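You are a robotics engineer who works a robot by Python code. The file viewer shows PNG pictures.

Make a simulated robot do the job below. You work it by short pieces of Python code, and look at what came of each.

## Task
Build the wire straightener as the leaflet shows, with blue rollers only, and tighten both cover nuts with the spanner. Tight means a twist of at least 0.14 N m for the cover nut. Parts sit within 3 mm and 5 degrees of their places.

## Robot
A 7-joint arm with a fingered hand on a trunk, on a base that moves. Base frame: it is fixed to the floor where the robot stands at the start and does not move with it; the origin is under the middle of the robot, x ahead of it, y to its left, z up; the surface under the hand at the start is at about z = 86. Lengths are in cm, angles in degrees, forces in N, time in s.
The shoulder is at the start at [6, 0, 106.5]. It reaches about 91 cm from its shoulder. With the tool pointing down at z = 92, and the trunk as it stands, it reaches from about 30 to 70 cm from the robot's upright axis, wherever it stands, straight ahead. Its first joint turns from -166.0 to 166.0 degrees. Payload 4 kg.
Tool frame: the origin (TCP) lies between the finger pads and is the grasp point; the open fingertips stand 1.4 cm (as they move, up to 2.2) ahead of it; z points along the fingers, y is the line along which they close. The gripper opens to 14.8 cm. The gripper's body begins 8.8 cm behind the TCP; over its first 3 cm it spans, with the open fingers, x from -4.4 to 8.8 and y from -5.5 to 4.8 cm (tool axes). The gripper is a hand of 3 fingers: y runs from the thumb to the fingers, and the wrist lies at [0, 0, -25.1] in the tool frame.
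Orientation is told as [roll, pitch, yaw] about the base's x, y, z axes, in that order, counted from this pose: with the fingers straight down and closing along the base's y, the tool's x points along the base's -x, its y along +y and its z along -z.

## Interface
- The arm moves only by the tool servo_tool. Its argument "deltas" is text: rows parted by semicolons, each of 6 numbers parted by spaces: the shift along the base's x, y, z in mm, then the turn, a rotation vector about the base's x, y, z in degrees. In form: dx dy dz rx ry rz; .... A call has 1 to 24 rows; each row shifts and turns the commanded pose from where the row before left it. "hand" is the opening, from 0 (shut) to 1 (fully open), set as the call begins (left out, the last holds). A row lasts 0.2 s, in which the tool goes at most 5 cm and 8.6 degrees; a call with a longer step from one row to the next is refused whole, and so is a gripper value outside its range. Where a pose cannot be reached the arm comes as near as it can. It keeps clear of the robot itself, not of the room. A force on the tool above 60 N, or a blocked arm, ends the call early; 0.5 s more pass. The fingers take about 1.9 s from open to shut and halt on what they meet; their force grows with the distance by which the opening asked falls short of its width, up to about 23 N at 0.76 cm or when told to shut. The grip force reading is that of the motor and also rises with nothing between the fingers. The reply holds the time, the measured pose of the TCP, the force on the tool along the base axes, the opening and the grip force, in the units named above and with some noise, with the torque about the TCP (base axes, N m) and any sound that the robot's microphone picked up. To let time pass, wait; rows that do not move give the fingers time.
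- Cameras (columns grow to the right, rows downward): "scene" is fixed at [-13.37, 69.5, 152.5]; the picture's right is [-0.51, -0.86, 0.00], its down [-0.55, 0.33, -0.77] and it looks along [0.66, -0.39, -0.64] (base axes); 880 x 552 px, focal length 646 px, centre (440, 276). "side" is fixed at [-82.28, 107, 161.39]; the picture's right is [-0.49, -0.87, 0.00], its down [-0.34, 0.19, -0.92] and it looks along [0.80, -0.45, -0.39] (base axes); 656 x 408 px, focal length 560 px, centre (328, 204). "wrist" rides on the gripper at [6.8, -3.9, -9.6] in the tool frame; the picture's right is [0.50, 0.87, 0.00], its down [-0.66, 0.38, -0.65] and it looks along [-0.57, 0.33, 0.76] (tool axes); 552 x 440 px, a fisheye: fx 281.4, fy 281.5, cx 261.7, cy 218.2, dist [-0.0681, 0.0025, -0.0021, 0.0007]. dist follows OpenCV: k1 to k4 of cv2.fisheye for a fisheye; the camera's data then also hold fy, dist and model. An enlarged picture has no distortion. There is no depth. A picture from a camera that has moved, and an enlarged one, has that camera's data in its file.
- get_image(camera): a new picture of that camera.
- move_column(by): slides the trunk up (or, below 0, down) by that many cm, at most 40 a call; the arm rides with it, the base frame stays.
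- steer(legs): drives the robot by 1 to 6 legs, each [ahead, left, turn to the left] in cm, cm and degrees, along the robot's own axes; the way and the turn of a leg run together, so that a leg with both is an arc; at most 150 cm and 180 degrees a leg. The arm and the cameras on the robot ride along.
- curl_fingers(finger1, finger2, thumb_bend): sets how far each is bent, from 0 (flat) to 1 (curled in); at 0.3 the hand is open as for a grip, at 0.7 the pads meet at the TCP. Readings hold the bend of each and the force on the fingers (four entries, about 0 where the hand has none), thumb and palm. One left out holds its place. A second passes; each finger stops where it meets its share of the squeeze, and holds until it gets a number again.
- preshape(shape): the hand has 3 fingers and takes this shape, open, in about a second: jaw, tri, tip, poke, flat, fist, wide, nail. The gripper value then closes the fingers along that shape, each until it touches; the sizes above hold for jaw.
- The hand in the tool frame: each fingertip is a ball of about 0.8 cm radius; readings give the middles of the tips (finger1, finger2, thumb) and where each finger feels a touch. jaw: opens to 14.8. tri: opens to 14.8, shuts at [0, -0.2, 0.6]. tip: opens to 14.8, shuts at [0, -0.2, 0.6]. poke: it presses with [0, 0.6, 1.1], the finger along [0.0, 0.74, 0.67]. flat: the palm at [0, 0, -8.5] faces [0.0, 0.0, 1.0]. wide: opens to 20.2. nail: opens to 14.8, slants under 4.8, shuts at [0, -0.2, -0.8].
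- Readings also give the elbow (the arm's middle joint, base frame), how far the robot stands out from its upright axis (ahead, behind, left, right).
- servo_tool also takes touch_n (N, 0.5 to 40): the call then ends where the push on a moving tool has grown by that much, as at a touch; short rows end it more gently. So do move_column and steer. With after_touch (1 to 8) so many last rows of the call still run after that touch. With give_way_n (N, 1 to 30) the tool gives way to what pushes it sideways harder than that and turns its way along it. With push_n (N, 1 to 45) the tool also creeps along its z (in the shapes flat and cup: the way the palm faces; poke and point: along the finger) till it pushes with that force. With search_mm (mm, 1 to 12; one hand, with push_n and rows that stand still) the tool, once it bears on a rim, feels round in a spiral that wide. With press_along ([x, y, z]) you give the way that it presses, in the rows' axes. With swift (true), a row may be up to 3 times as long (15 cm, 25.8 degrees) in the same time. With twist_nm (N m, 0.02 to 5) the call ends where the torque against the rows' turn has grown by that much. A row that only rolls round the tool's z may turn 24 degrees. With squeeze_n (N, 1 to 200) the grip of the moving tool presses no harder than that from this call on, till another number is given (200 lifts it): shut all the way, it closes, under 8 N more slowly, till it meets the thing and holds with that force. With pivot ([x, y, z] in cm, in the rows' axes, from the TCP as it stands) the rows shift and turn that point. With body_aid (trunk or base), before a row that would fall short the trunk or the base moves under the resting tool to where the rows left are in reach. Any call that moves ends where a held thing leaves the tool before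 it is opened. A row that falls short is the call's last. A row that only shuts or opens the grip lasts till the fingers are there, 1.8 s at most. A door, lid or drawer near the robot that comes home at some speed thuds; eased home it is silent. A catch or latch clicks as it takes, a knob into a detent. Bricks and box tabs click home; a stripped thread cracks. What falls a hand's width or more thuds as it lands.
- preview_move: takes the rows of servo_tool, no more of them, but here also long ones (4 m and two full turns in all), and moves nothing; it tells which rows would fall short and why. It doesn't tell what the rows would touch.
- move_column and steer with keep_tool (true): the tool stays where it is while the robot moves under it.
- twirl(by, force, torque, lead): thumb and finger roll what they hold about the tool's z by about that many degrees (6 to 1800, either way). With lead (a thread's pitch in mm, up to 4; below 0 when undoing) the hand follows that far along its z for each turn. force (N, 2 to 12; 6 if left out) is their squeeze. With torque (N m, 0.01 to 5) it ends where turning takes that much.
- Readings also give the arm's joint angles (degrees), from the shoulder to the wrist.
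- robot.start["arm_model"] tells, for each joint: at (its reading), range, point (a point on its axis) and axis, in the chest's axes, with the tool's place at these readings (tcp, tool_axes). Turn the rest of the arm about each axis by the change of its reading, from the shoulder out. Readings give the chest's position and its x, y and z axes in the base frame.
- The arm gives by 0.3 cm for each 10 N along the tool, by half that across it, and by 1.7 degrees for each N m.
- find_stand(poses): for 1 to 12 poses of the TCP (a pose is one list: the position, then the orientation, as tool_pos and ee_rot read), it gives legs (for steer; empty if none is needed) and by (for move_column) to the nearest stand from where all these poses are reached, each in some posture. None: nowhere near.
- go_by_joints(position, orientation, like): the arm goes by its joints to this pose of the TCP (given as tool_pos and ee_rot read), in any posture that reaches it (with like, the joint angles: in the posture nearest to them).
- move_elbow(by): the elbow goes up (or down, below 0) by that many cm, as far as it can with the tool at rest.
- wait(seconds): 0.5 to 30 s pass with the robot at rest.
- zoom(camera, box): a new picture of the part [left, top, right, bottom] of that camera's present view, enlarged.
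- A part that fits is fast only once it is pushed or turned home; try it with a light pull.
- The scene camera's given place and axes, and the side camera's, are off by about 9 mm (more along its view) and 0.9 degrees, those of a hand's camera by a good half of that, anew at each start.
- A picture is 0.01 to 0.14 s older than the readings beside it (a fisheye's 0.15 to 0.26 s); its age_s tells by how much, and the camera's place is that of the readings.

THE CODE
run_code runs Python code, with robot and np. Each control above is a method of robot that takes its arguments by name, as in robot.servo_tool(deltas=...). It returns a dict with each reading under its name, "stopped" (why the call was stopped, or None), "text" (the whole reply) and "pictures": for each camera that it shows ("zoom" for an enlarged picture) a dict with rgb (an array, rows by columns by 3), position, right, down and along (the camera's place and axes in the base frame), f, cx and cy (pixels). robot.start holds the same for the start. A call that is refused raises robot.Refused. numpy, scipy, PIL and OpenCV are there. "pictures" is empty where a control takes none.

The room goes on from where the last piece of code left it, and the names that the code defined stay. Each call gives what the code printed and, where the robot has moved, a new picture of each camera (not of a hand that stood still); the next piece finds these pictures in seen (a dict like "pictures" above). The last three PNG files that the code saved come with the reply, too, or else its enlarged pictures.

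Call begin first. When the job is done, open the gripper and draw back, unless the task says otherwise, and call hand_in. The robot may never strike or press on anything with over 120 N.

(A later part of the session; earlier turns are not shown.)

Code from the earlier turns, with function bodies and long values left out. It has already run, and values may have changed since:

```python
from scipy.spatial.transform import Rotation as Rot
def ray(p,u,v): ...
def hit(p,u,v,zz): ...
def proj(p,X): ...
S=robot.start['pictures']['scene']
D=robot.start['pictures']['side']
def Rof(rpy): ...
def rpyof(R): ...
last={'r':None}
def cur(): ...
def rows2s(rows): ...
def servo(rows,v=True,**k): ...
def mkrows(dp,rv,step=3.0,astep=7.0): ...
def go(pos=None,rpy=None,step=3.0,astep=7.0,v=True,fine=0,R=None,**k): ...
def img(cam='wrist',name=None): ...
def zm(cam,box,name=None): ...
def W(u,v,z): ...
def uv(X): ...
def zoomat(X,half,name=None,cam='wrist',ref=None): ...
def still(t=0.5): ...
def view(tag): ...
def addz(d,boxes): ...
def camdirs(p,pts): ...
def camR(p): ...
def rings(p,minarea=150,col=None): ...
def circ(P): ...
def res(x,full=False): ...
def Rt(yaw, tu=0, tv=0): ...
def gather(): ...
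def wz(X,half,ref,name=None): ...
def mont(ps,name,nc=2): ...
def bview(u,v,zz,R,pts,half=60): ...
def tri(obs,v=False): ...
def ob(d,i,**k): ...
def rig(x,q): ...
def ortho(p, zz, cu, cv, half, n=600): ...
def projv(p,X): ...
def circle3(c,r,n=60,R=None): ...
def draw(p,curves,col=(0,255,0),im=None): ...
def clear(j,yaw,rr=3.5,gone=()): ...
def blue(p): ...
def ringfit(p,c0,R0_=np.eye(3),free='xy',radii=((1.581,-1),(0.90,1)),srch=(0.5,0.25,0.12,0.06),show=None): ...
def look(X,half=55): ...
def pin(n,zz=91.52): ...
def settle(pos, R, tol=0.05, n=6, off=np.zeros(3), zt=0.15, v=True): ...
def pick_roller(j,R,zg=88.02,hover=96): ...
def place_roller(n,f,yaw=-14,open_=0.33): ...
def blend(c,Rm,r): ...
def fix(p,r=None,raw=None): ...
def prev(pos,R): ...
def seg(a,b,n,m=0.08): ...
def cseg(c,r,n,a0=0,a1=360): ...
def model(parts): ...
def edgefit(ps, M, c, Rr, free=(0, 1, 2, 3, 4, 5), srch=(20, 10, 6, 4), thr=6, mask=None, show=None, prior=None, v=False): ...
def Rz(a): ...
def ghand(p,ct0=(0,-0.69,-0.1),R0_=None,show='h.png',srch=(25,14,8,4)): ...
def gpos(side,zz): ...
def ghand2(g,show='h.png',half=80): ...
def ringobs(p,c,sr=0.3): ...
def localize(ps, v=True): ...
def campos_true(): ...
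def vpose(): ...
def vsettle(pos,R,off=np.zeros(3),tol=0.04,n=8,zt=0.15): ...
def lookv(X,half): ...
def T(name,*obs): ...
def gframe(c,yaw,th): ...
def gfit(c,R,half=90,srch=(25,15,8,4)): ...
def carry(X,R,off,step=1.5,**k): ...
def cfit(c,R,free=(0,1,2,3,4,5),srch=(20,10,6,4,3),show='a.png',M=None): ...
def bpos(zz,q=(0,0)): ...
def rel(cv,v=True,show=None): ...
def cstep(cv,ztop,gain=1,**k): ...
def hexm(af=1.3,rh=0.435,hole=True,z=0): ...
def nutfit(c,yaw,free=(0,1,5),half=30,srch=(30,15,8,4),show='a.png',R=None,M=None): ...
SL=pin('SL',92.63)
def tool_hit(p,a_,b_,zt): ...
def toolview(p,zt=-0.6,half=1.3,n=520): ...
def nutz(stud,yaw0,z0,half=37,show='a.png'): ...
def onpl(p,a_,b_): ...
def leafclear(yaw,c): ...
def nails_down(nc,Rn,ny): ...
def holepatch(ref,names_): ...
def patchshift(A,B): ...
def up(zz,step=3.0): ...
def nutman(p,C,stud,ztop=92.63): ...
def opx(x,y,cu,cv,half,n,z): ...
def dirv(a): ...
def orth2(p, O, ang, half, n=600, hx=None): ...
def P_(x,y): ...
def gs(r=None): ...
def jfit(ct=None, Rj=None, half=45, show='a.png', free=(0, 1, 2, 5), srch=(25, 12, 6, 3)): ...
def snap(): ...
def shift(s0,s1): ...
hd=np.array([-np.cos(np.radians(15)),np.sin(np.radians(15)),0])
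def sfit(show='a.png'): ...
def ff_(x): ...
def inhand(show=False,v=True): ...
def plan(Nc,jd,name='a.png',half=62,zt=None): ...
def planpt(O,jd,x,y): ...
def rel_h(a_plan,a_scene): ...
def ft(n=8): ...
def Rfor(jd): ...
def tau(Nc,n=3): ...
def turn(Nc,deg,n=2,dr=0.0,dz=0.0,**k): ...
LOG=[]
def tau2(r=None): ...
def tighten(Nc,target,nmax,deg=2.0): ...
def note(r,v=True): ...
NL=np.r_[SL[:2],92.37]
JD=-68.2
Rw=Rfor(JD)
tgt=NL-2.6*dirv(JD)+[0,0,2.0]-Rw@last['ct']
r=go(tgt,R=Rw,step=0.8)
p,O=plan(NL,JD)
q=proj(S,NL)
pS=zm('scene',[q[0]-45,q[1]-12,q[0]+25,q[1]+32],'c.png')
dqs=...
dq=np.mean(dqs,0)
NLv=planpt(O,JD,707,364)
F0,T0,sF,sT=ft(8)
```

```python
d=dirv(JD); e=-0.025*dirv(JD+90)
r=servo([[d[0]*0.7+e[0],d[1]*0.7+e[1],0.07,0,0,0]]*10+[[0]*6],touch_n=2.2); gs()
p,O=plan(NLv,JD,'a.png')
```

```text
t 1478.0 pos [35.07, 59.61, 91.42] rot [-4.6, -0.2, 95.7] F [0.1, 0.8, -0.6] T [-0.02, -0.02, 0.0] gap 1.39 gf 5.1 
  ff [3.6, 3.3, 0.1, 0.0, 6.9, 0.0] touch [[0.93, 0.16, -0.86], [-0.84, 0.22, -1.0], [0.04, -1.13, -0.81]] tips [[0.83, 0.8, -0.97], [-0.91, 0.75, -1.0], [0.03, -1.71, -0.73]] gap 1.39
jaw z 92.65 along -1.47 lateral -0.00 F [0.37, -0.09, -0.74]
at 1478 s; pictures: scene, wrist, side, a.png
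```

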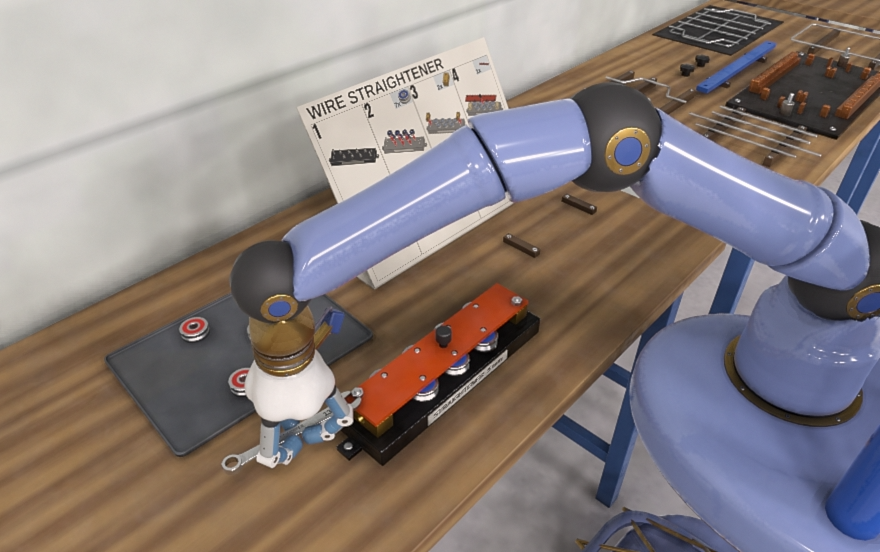

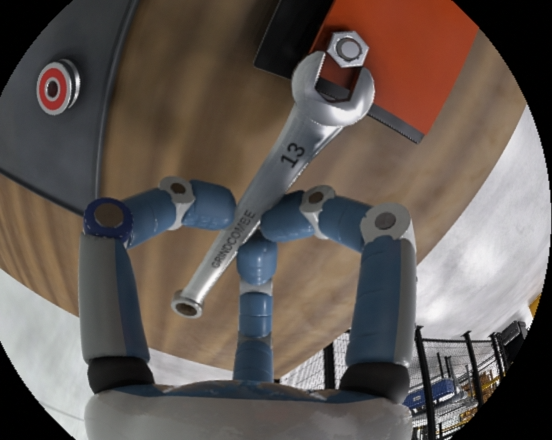

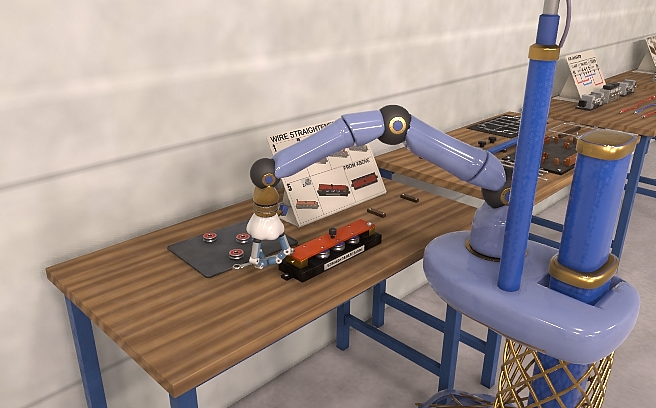

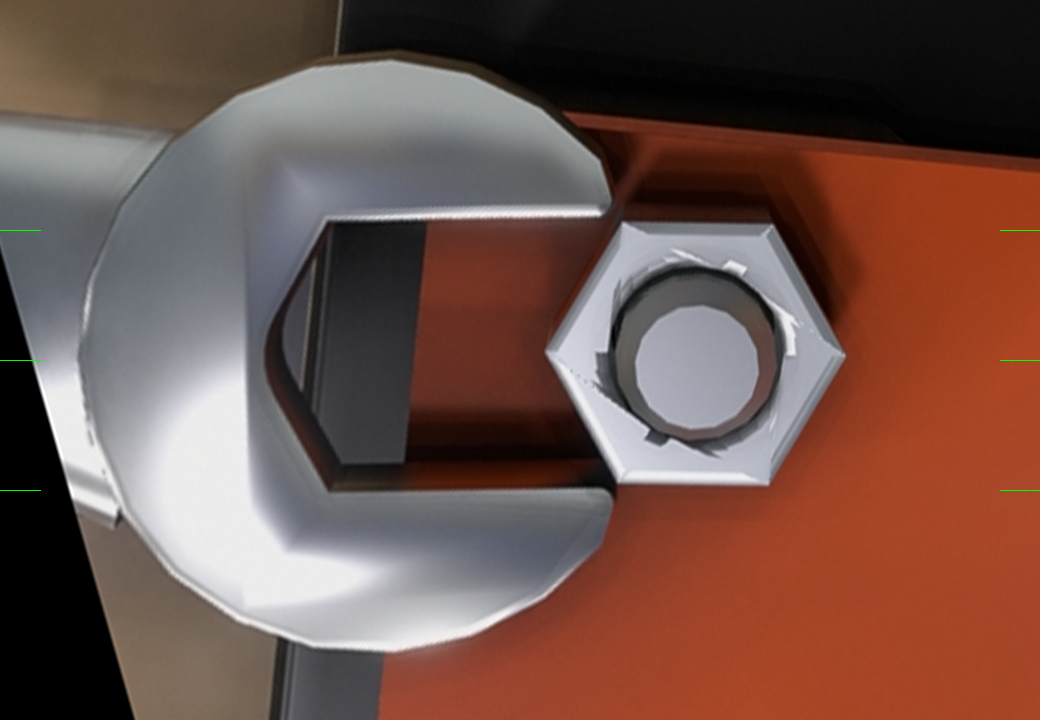

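```python
r=servo([[d[0]*0.7,d[1]*0.7,0,0,0,0]]*18+[[0]*6],touch_n=2.2); gs()
p,O=plan(NLv,JD,'a.png')
q=proj(S,NL); pS=zm('scene',[q[0]-45,q[1]-12,q[0]+25,q[1]+32],'c.png');
```

```text
EXTRA {'stopped in row 5': "the force on the tool changed by as much as was asked; the commanded pose now lies on the row's line, as far along as the tool got"}
t 1479.9 pos [35.07, 59.52, 91.41] rot [-4.6, -0.2, 95.7] F [-1.5, 1.6, -0.7] T [-0.04, 0.01, 0.0] gap 1.39 gf 5.9 STOP:stopped in row 5: the force on the tool changed by as much as was asked; the commanded pose now lies on the row's line, as far along as the tool got
  ff [3.9, 3.1, 0.0, 0.0, 6.9, 0.0] touch [[0.87, 0.19, -0.84], [-0.96, 0.2, -0.93], [-0.01, -1.1, -0.79]] tips [[0.83, 0.8, -0.97], [-1.03, 0.83, -1.05], [0.03, -1.71, -0.73]] gap 1.39
jaw z 92.66 along -1.40 lateral -0.02 F [-0.79, 1.03, -0.67]
at 1480 s; pictures: scene, wrist, side, a.png, c.png
```

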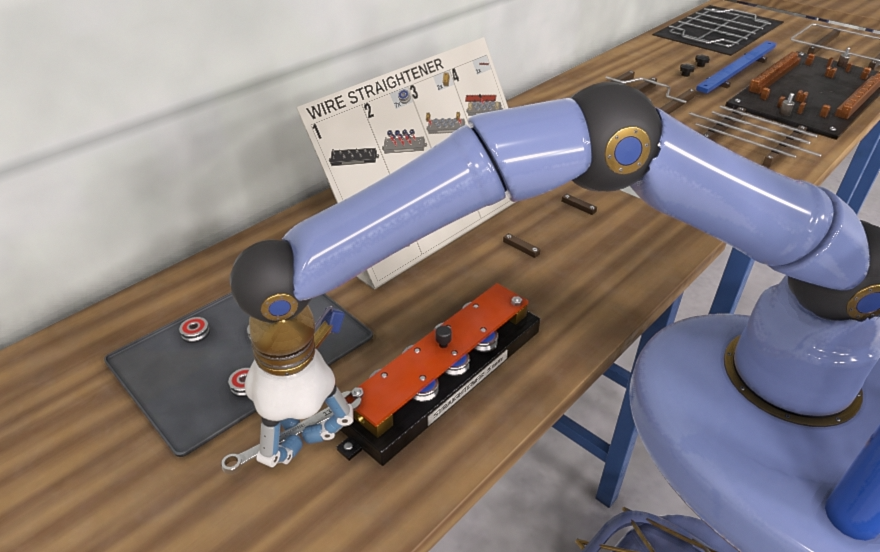

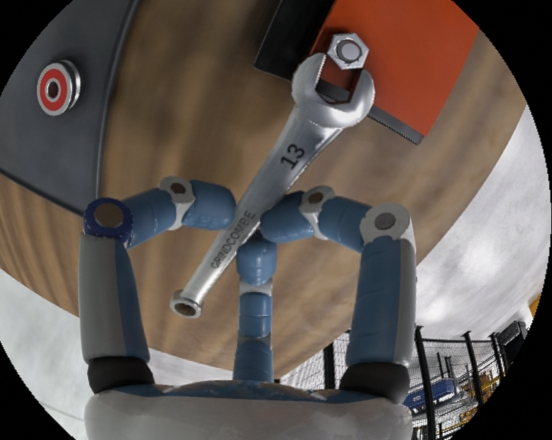

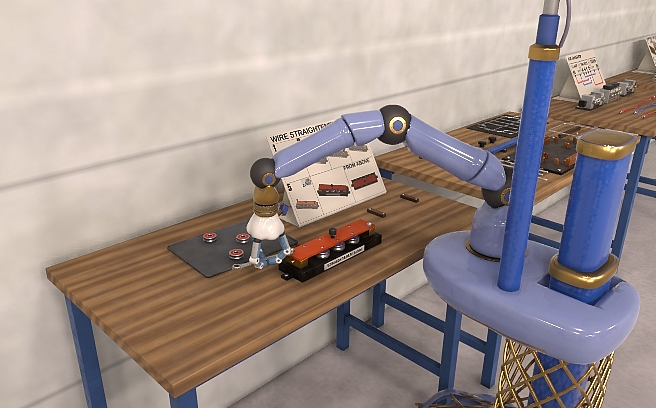

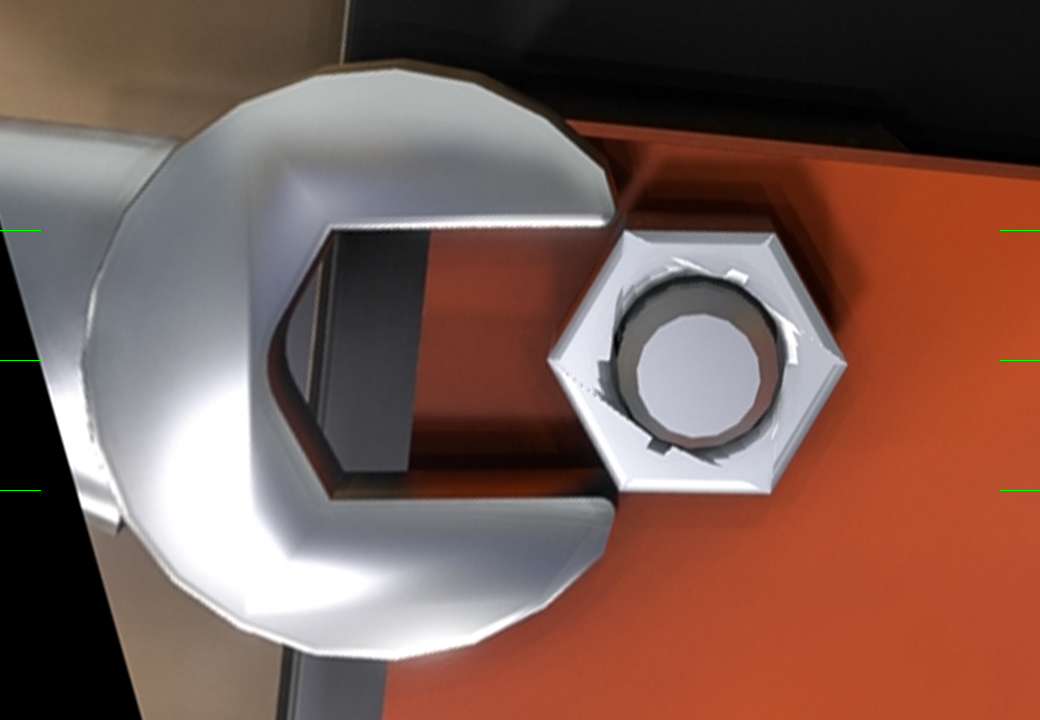

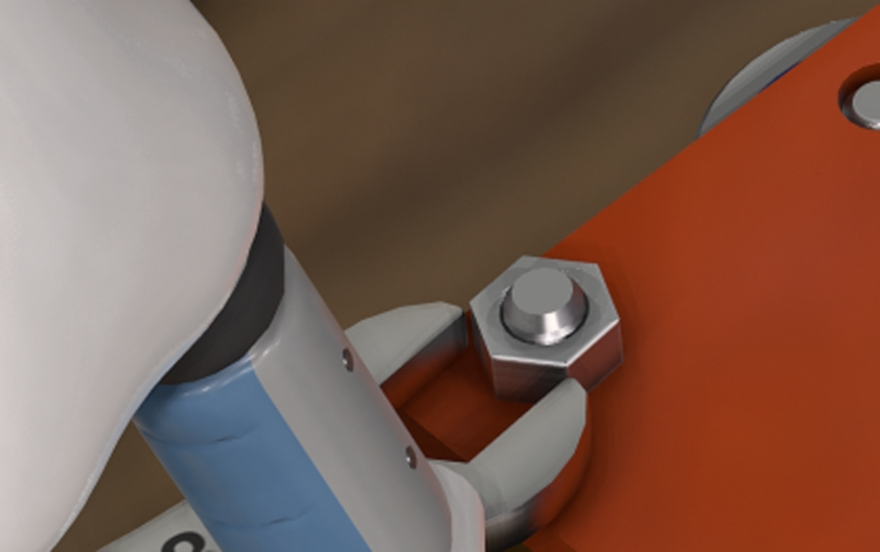

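```python
e=-dirv(JD+90)
r=servo([[(-0.3*d+0.2*e)[0],(-0.3*d+0.2*e)[1],0.2,0,0,0]]*2+[[0]*6]*2); gs()
p,O=plan(NLv,JD,'a.png')
r=servo([[d[0]*0.5,d[1]*0.5,0,0,0,0]]*10+[[0]*6],touch_n=2.5); gs()
p,O=plan(NLv,JD,'b.png')
```

```text
t 1481.3 pos [35.07, 59.54, 91.45] rot [-4.6, -0.2, 95.7] F [0.1, 0.08, -0.73] T [0.0, 0.02, 0.02] gap 1.39 gf 5.7 
  ff [3.8, 3.0, 0.0, 0.0, 7.0, 0.0] touch [[0.88, 0.24, -0.87], [-1.01, 0.18, -0.91], [0.0, -1.13, -0.82]] tips [[0.83, 0.8, -0.97], [-1.03, 0.83, -1.05], [0.03, -1.71, -0.73]] gap 1.39
jaw z 92.71 along -1.46 lateral 0.02 F [-0.34, 0.28, -0.34]
EXTRA {'stopped in row 4': "the force on the tool changed by as much as was asked; the commanded pose now lies on the row's line, as far along as the tool got"}
t 1483.2 pos [35.03, 59.49, 91.46] rot [-4.6, -0.2, 95.7] F [-0.1, 1.3, -0.5] T [-0.03, -0.02, -0.02] gap 1.39 gf 5.9 STOP:stopped in row 4: the force on the tool changed by as much as was asked; the commanded pose now lies on the row's line, as far along as the tool got
  ff [3.8, 3.3, 0.0, 0.1, 7.0, 0.0] touch [[0.86, 0.2, -0.83], [-0.96, 0.19, -0.88], [-0.01, -1.13, -0.84]] tips [[0.83, 0.8, -0.97], [-1.03, 0.83, -1.05], [0.03, -1.71, -0.73]] gap 1.39
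jaw z 92.72 along -1.40 lateral -0.08 F [0.01, 1.16, -0.86]
at 1484 s; pictures: scene, wrist, side, a.png, b.png
```

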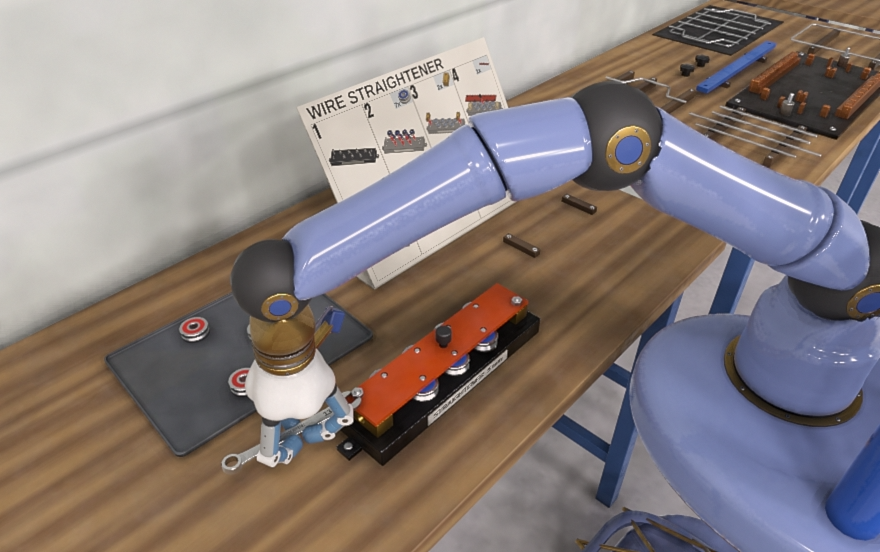

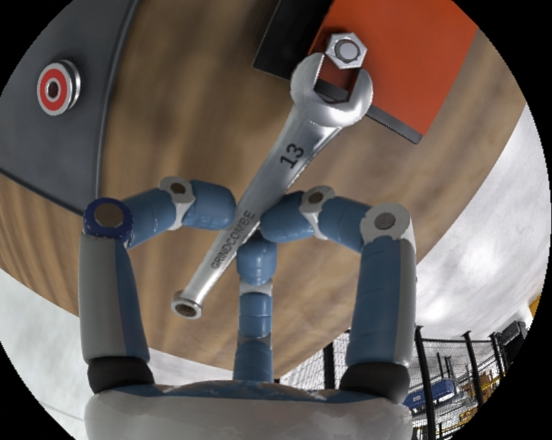

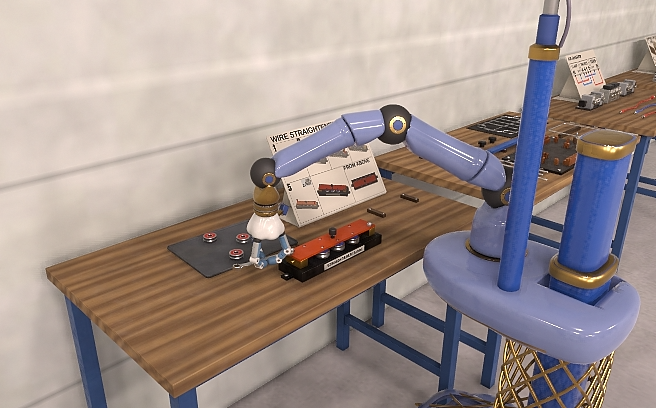

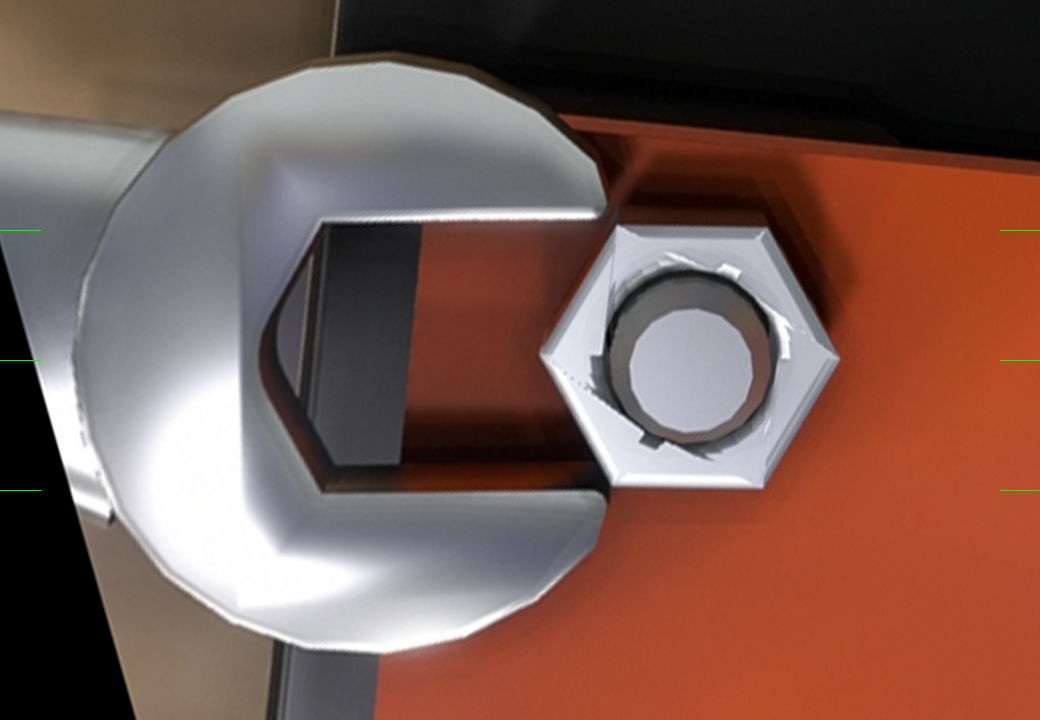

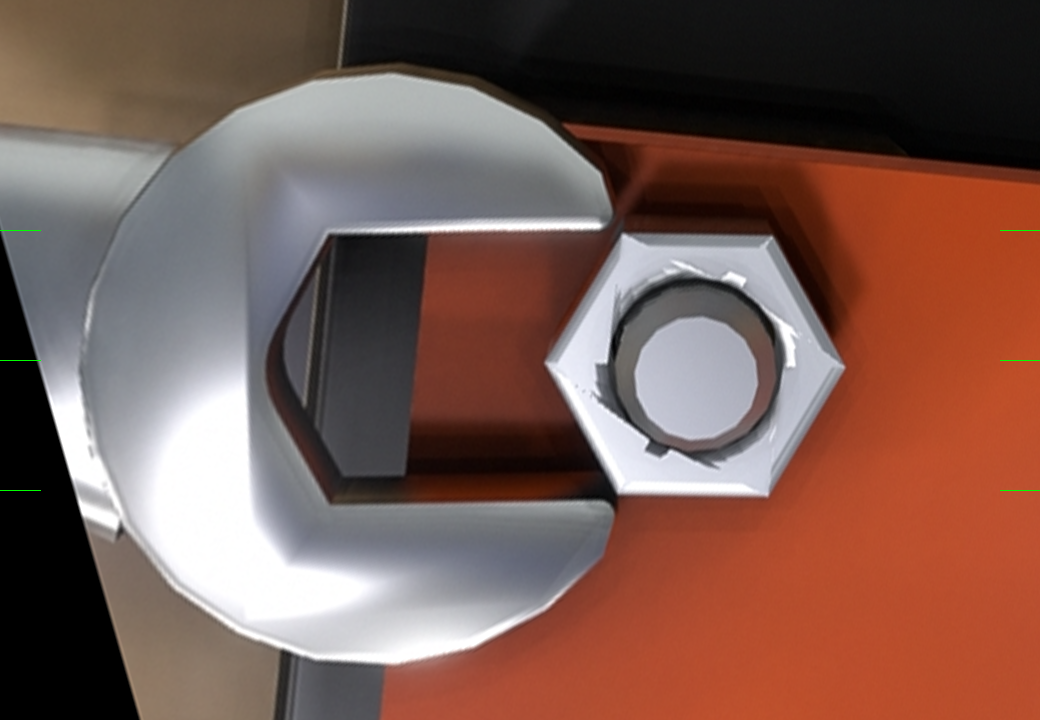

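```python
r=servo([[-0.7*d[0],-0.7*d[1],0.55,0,0,0]]*4+[[0]*6]*2); gs()
p,O=plan(NLv,JD,'a.png')
q=proj(S,NL); pS=zm('scene',[q[0]-45,q[1]-12,q[0]+25,q[1]+32],'c.png');
q=proj(D,NL); pD=zm('side',[q[0]-20,q[1]-4,q[0]+14,q[1]+17],'b.png')
```

```text
t 1484.9 pos [35.05, 59.66, 91.84] rot [-4.6, -0.2, 95.7] F [-0.02, 0.12, -0.41] T [0.01, 0.01, 0.01] gap 1.39 gf 5.4 
  ff [3.7, 3.1, 0.1, 0.0, 7.0, 0.0] touch [[0.88, 0.21, -0.87], [-1.01, 0.19, -0.88], [0.05, -1.1, -0.8]] tips [[0.83, 0.8, -0.97], [-1.03, 0.83, -1.05], [0.03, -1.71, -0.73]] gap 1.39
jaw z 93.05 along -1.57 lateral 0.01 F [0.3, -0.13, -0.74]
at 1485 s; pictures: scene, wrist, side, a.png, c.png, b.png
```

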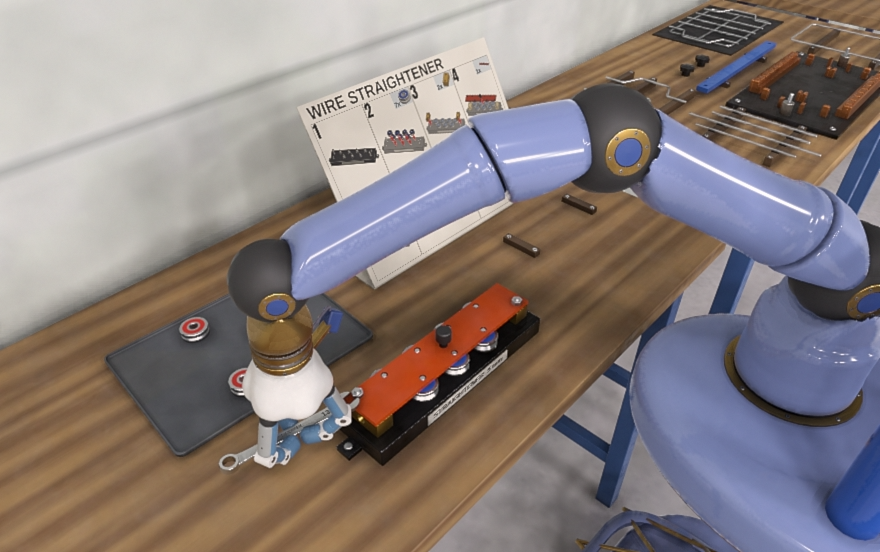

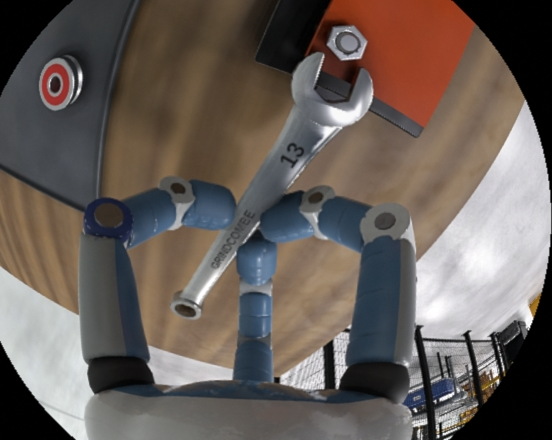

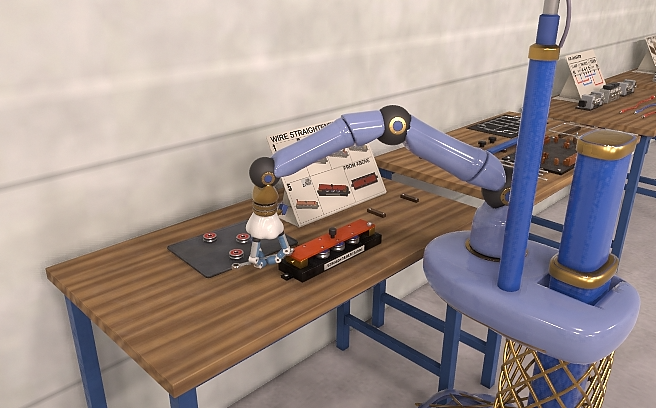

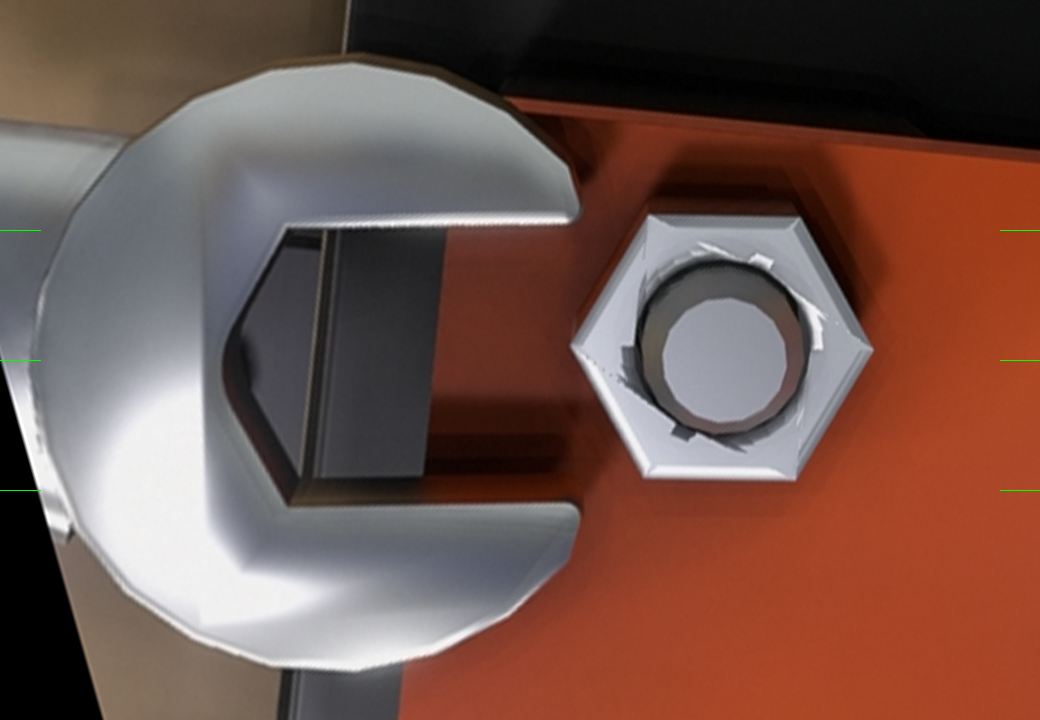

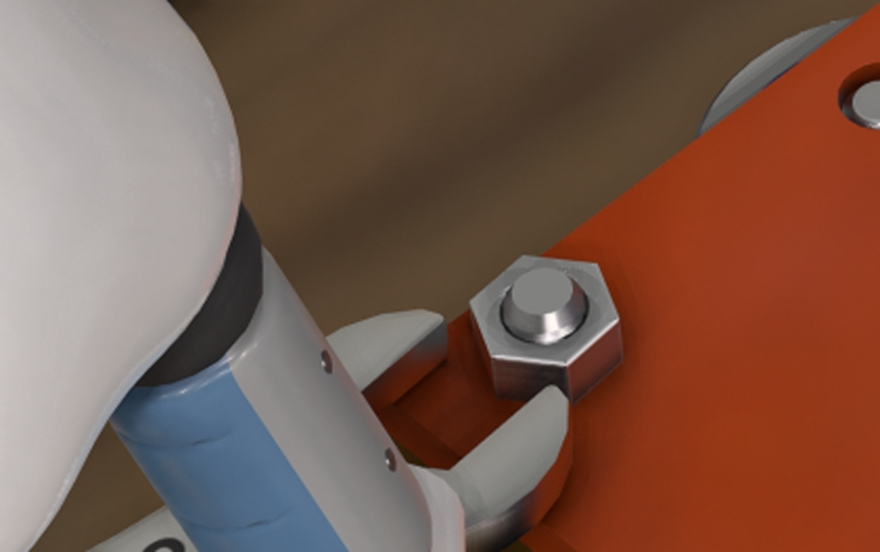

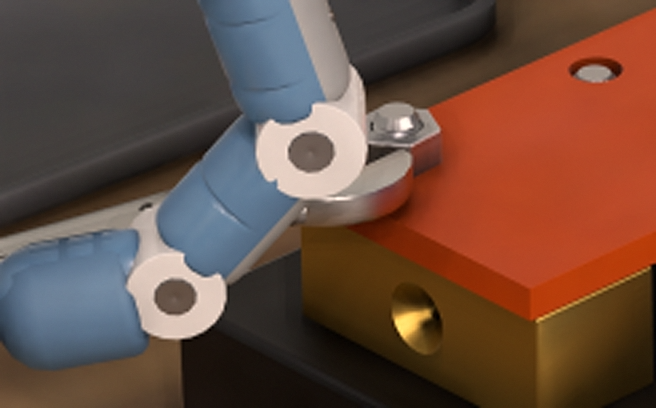

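```python
def jawrel(nutpairs,tips):
    dqs=[np.array(sc)-proj(pS,planpt(O,JD,*pl_)) for pl_,sc in nutpairs]; dq=np.mean(dqs,0)
    nc=np.mean([planpt(O,JD,*a) for a in ((nutpairs[1][0]),(nutpairs[4][0]))],0)
    for pl_,sc in tips:
        X=planpt(O,JD,*pl_); Xt,e=tri([(p,tuple(proj(p,X))),(pS,tuple(np.array(sc)-dq))]); print('z %.3f along %.3f lat %.3f'%(Xt[2],(Xt-nc)@dirv(JD),(Xt-nc)@dirv(JD+90)),e)
NS=[(470,305),(492,358),(568,364),(620,317),(598,264)]
jawrel(list(zip([(648,215),(571,347),(645,478),(797,480),(873,348)],NS)),[((570,222),(442,320)),((574,503),(554,385)),((290,505),(452,470))])
```

```text
z 92.478 along -0.758 lat 0.646 [0.001, 0.001]
z 92.464 along -0.717 lat -0.763 [0.024, 0.024]
z 92.526 along -2.118 lat -0.753 [0.02, 0.02]
at 1485 s; pictures: none, as the robot has not moved
```

```python
e=dirv(JD+90)
r=servo([[(0.5*d+0.16*e)[0],(0.5*d+0.16*e)[1],0.05,0,0,0]]*4+[[0]*6]*2,touch_n=2.5); gs()
p,O=plan(NLv,JD,'a.png')
r=servo([[d[0]*0.5,d[1]*0.5,0,0,0,0]]*10+[[0]*6],touch_n=2.5); gs()
p,O=plan(NLv,JD,'b.png')
q=proj(S,NL); pS=zm('scene',[q[0]-45,q[1]-12,q[0]+25,q[1]+32],'c.png');
```

```text
t 1486.8 pos [35.05, 59.55, 91.73] rot [-4.6, -0.2, 95.7] F [-0.33, 0.19, -0.8] T [0.01, -0.02, 0.0] gap 1.39 gf 5.6 
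  ff [3.8, 3.2, 0.1, 0.0, 7.0, 0.0] touch [[0.95, 0.21, -0.89], [-1.02, 0.18, -0.89], [0.04, -1.13, -0.82]] tips [[0.83, 0.8, -0.97], [-1.03, 0.83, -1.05], [0.03, -1.71, -0.73]] gap 1.39
jaw z 92.96 along -1.48 lateral 0.02 F [0.23, 0.0, -0.77]
t 1489.7 pos [35.19, 59.12, 91.84] rot [-4.7, -0.2, 95.7] F [-0.6, -0.3, -0.2] T [0.01, 0.0, 0.01] gap 1.4 gf 5.8 
  ff [3.7, 3.3, 0.0, 0.1, 7.1, 0.0] touch [[0.82, 0.18, -0.91], [-1.04, 0.1, -0.91], [0.01, -1.06, -0.82]] tips [[0.83, 0.8, -0.97], [-1.03, 0.83, -1.05], [0.03, -1.71, -0.73]] gap 1.4
jaw z 93.03 along -1.00 lateral -0.05 F [0.21, -0.52, -0.92]
at 1490 s; pictures: scene, wrist, side, a.png, b.png, c.png
```

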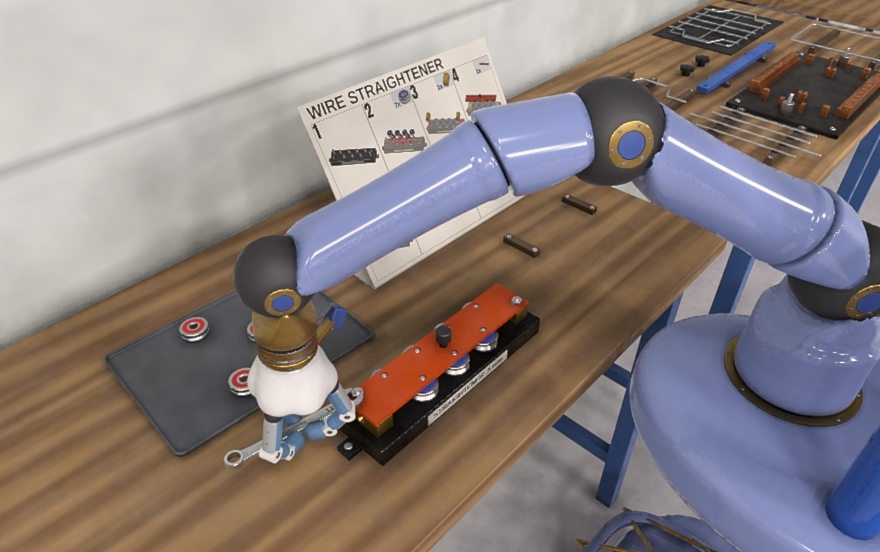

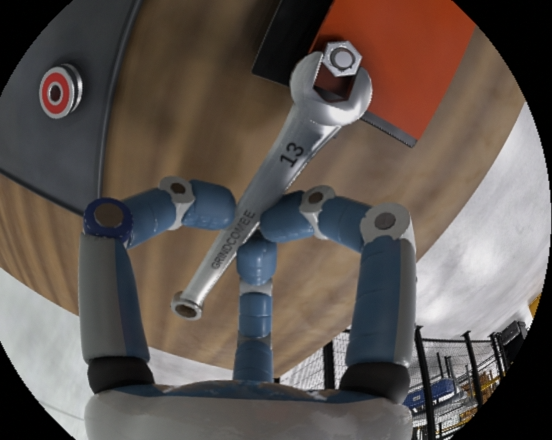

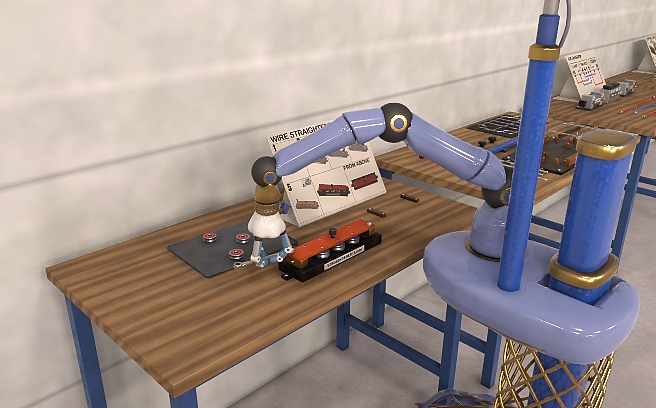

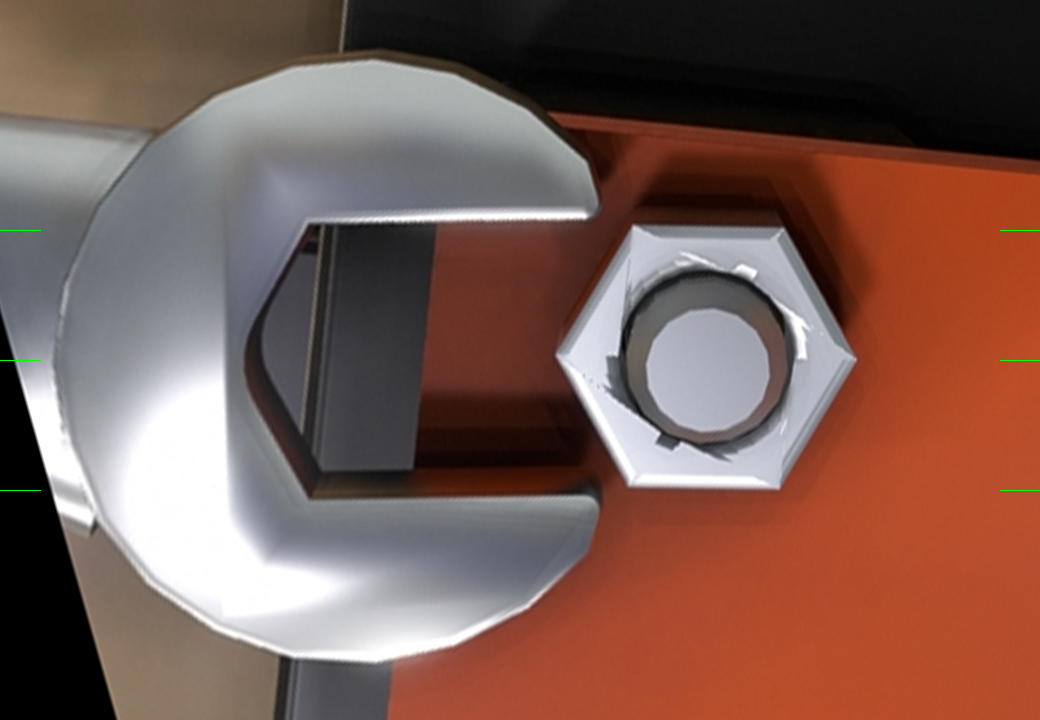

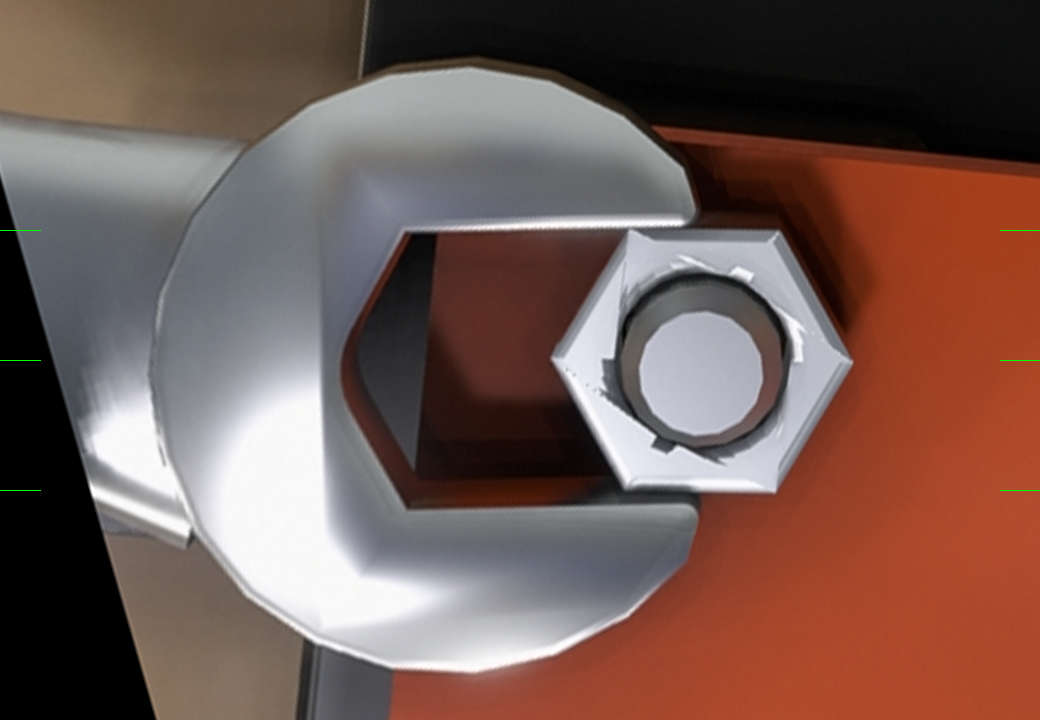

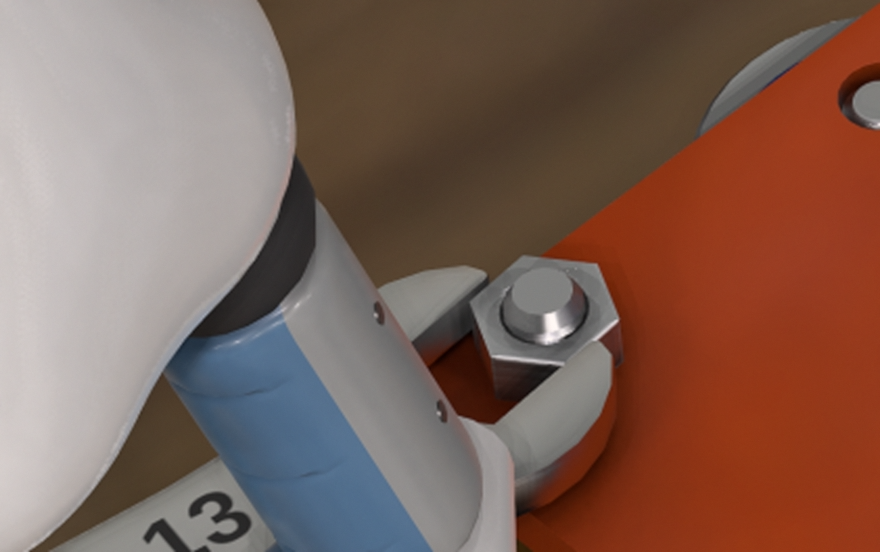

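```python
r=servo([[d[0]*0.6,d[1]*0.6,-0.02,0,0,0]]*15+[[0]*6],touch_n=2.5); gs()
p,O=plan(NLv,JD,'b.png')
q=proj(S,NL); pS=zm('scene',[q[0]-45,q[1]-12,q[0]+25,q[1]+32],'c.png');
```

```text
t 1493.6 pos [35.51, 58.19, 91.73] rot [-4.7, -0.2, 95.7] F [0.3, 1.7, -1.3] T [0.01, 0.01, 0.03] gap 1.4 gf 5.8 
  ff [3.6, 3.4, 0.0, 0.0, 7.2, 0.0] touch [[0.89, 0.15, -0.87], [-1.03, 0.17, -0.95], [-0.02, -1.21, -0.8]] tips [[0.83, 0.8, -0.97], [-1.03, 0.83, -1.05], [0.03, -1.71, -0.73]] gap 1.4
jaw z 92.98 along -0.06 lateral -0.10 F [-0.5, 1.78, -0.68]
at 1494 s; pictures: scene, wrist, side, b.png, c.png
```

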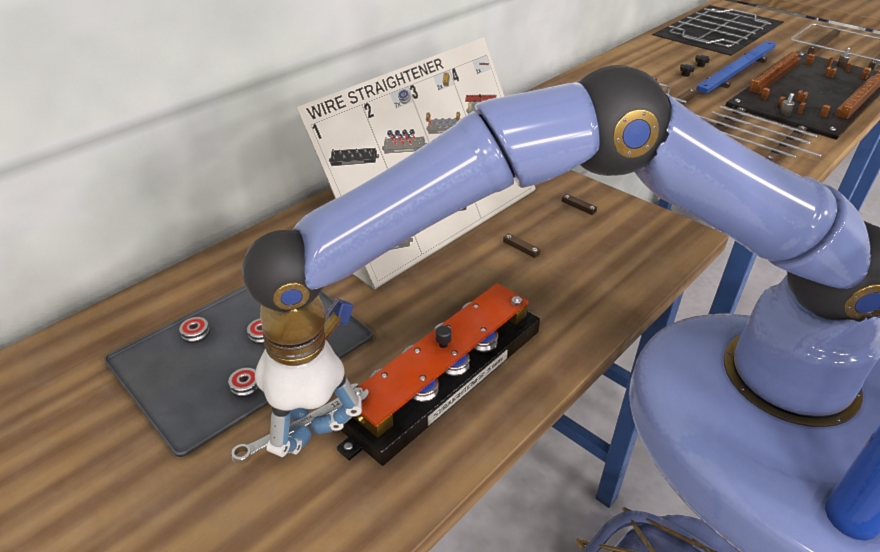

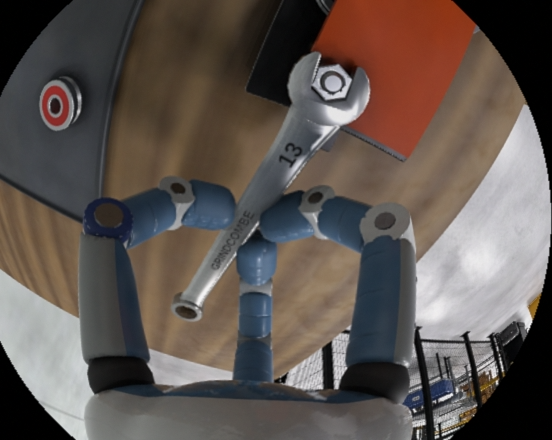

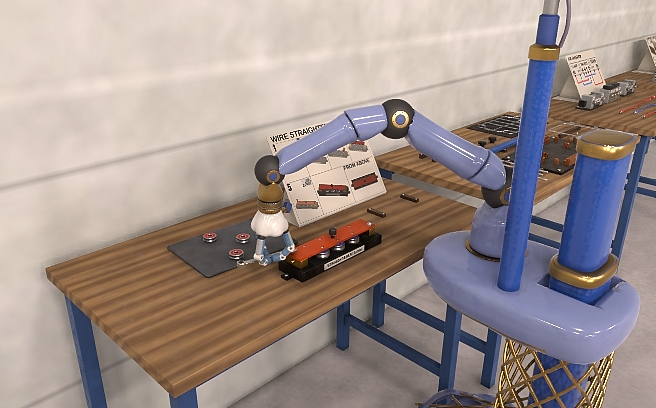

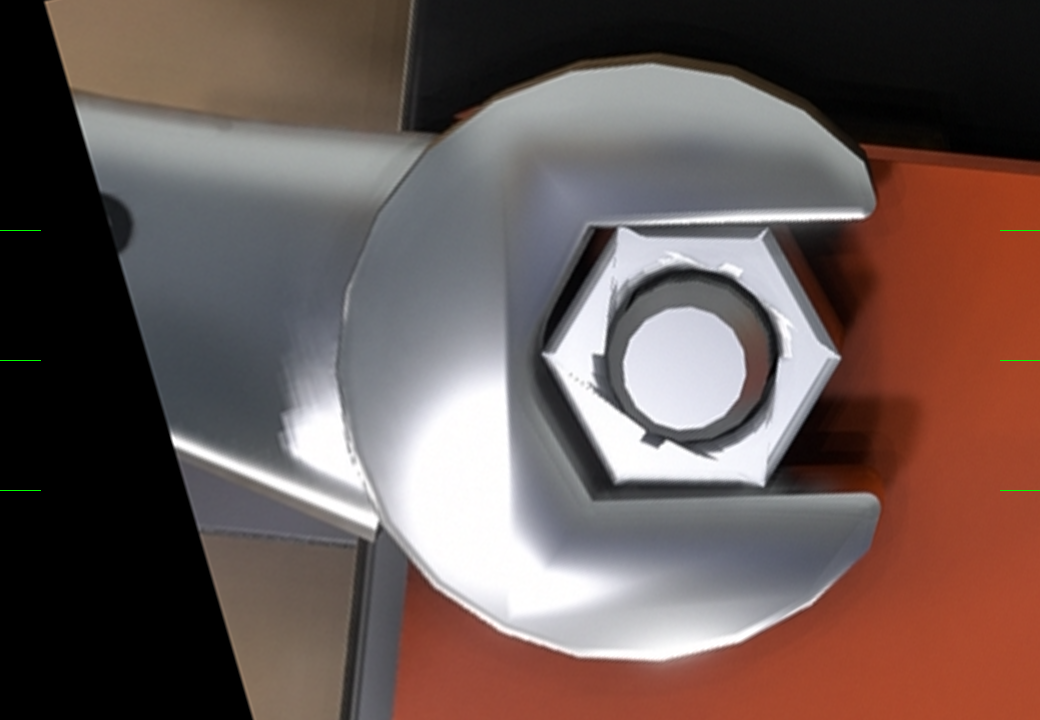

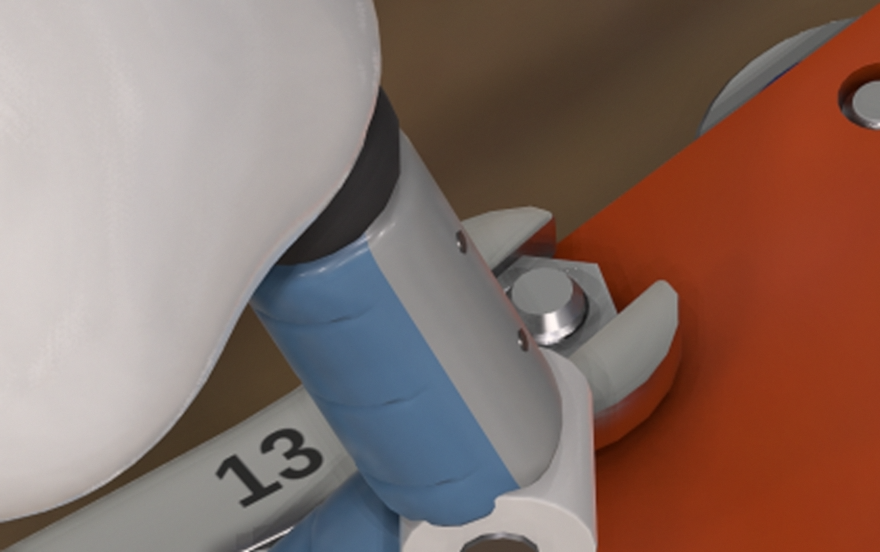

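```python
r=servo([[-d[0]*0.3,-d[1]*0.3,0,0,0,0]]*2+[[0]*6]*2,v=False)
tz,F,T_,fr=tau(NLv,2); print(tz,tau2(),F)
last['dr']=0; LOG.append('left')
tighten(NLv,0.2,10,deg=3.0)
jd=last['r']['ee_rot'][2]+196.3
p,O=plan(NLv,jd,'b.png')
q=proj(D,NL); pD=zm('side',[q[0]-20,q[1]-4,q[0]+14,q[1]+17],'c.png')
```

```text
0.022832223411286066 0.004310000000000036 [-0.455  2.565 -0.015]
[-5.0, -0.3, 92.8] [35.88, 58.4, 91.8] tau 0.016 / -0.011 Fz 0.04 radial 1.27 [3.5, 3.2] 6.9 [-0.91, -0.89, -0.81]  
[-5.0, -0.3, 89.7] [36.3, 58.42, 91.72] tau 0.155 / 0.159 Fz -0.19 radial 0.13 [3.9, 3.7] 5.5 [-0.9, -0.9, -0.79]  
[-5.1, -0.2, 86.8] [36.71, 58.36, 91.66] tau 0.159 / 0.163 Fz -0.05 radial 1.40 [3.7, 3.9] 5.5 [-0.92, -0.89, -0.79]  
[-5.1, -0.2, 83.7] [37.1, 58.42, 91.93] tau 0.152 / 0.159 Fz -0.09 radial 0.33 [4.6, 4.4] 6.8 [-1.06, -1.0, -0.79]  
[-4.9, -0.3, 80.6] [37.43, 58.41, 91.78] tau 0.120 / 0.111 Fz -0.14 radial -0.61 [4.4, 4.8] 7.7 [-0.99, -1.03, -0.81]  
[-5.0, -0.3, 77.6] [37.83, 58.58, 91.75] tau 0.152 / 0.168 Fz 0.02 radial 0.47 [4.4, 5.4] 7.6 [-1.06, -0.94, -0.81]  
[-4.9, -0.2, 74.5] [38.33, 58.34, 91.77] tau 0.155 / 0.164 Fz -0.07 radial 0.03 [4.5, 5.0] 7.3 [-1.02, -0.91, -0.82]  
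[-5.0, -0.2, 71.4] [38.53, 58.24, 91.8] tau 0.215 / 0.182 Fz 0.07 radial 0.58 [4.3, 5.1] 7.0 [-0.97, -0.99, -0.81]  
[-5.0, -0.4, 68.5] [39.06, 58.36, 91.7] tau 0.234 / 0.203 Fz -0.01 radial -1.07 [4.3, 5.1] 6.8 [-1.05, -1.08, -0.83]  
jaw z 92.95 along -0.24 lateral -0.02 F [-2.91, -0.55, -0.44]
at 1514 s; pictures: scene, wrist, side, b.png, c.png
```

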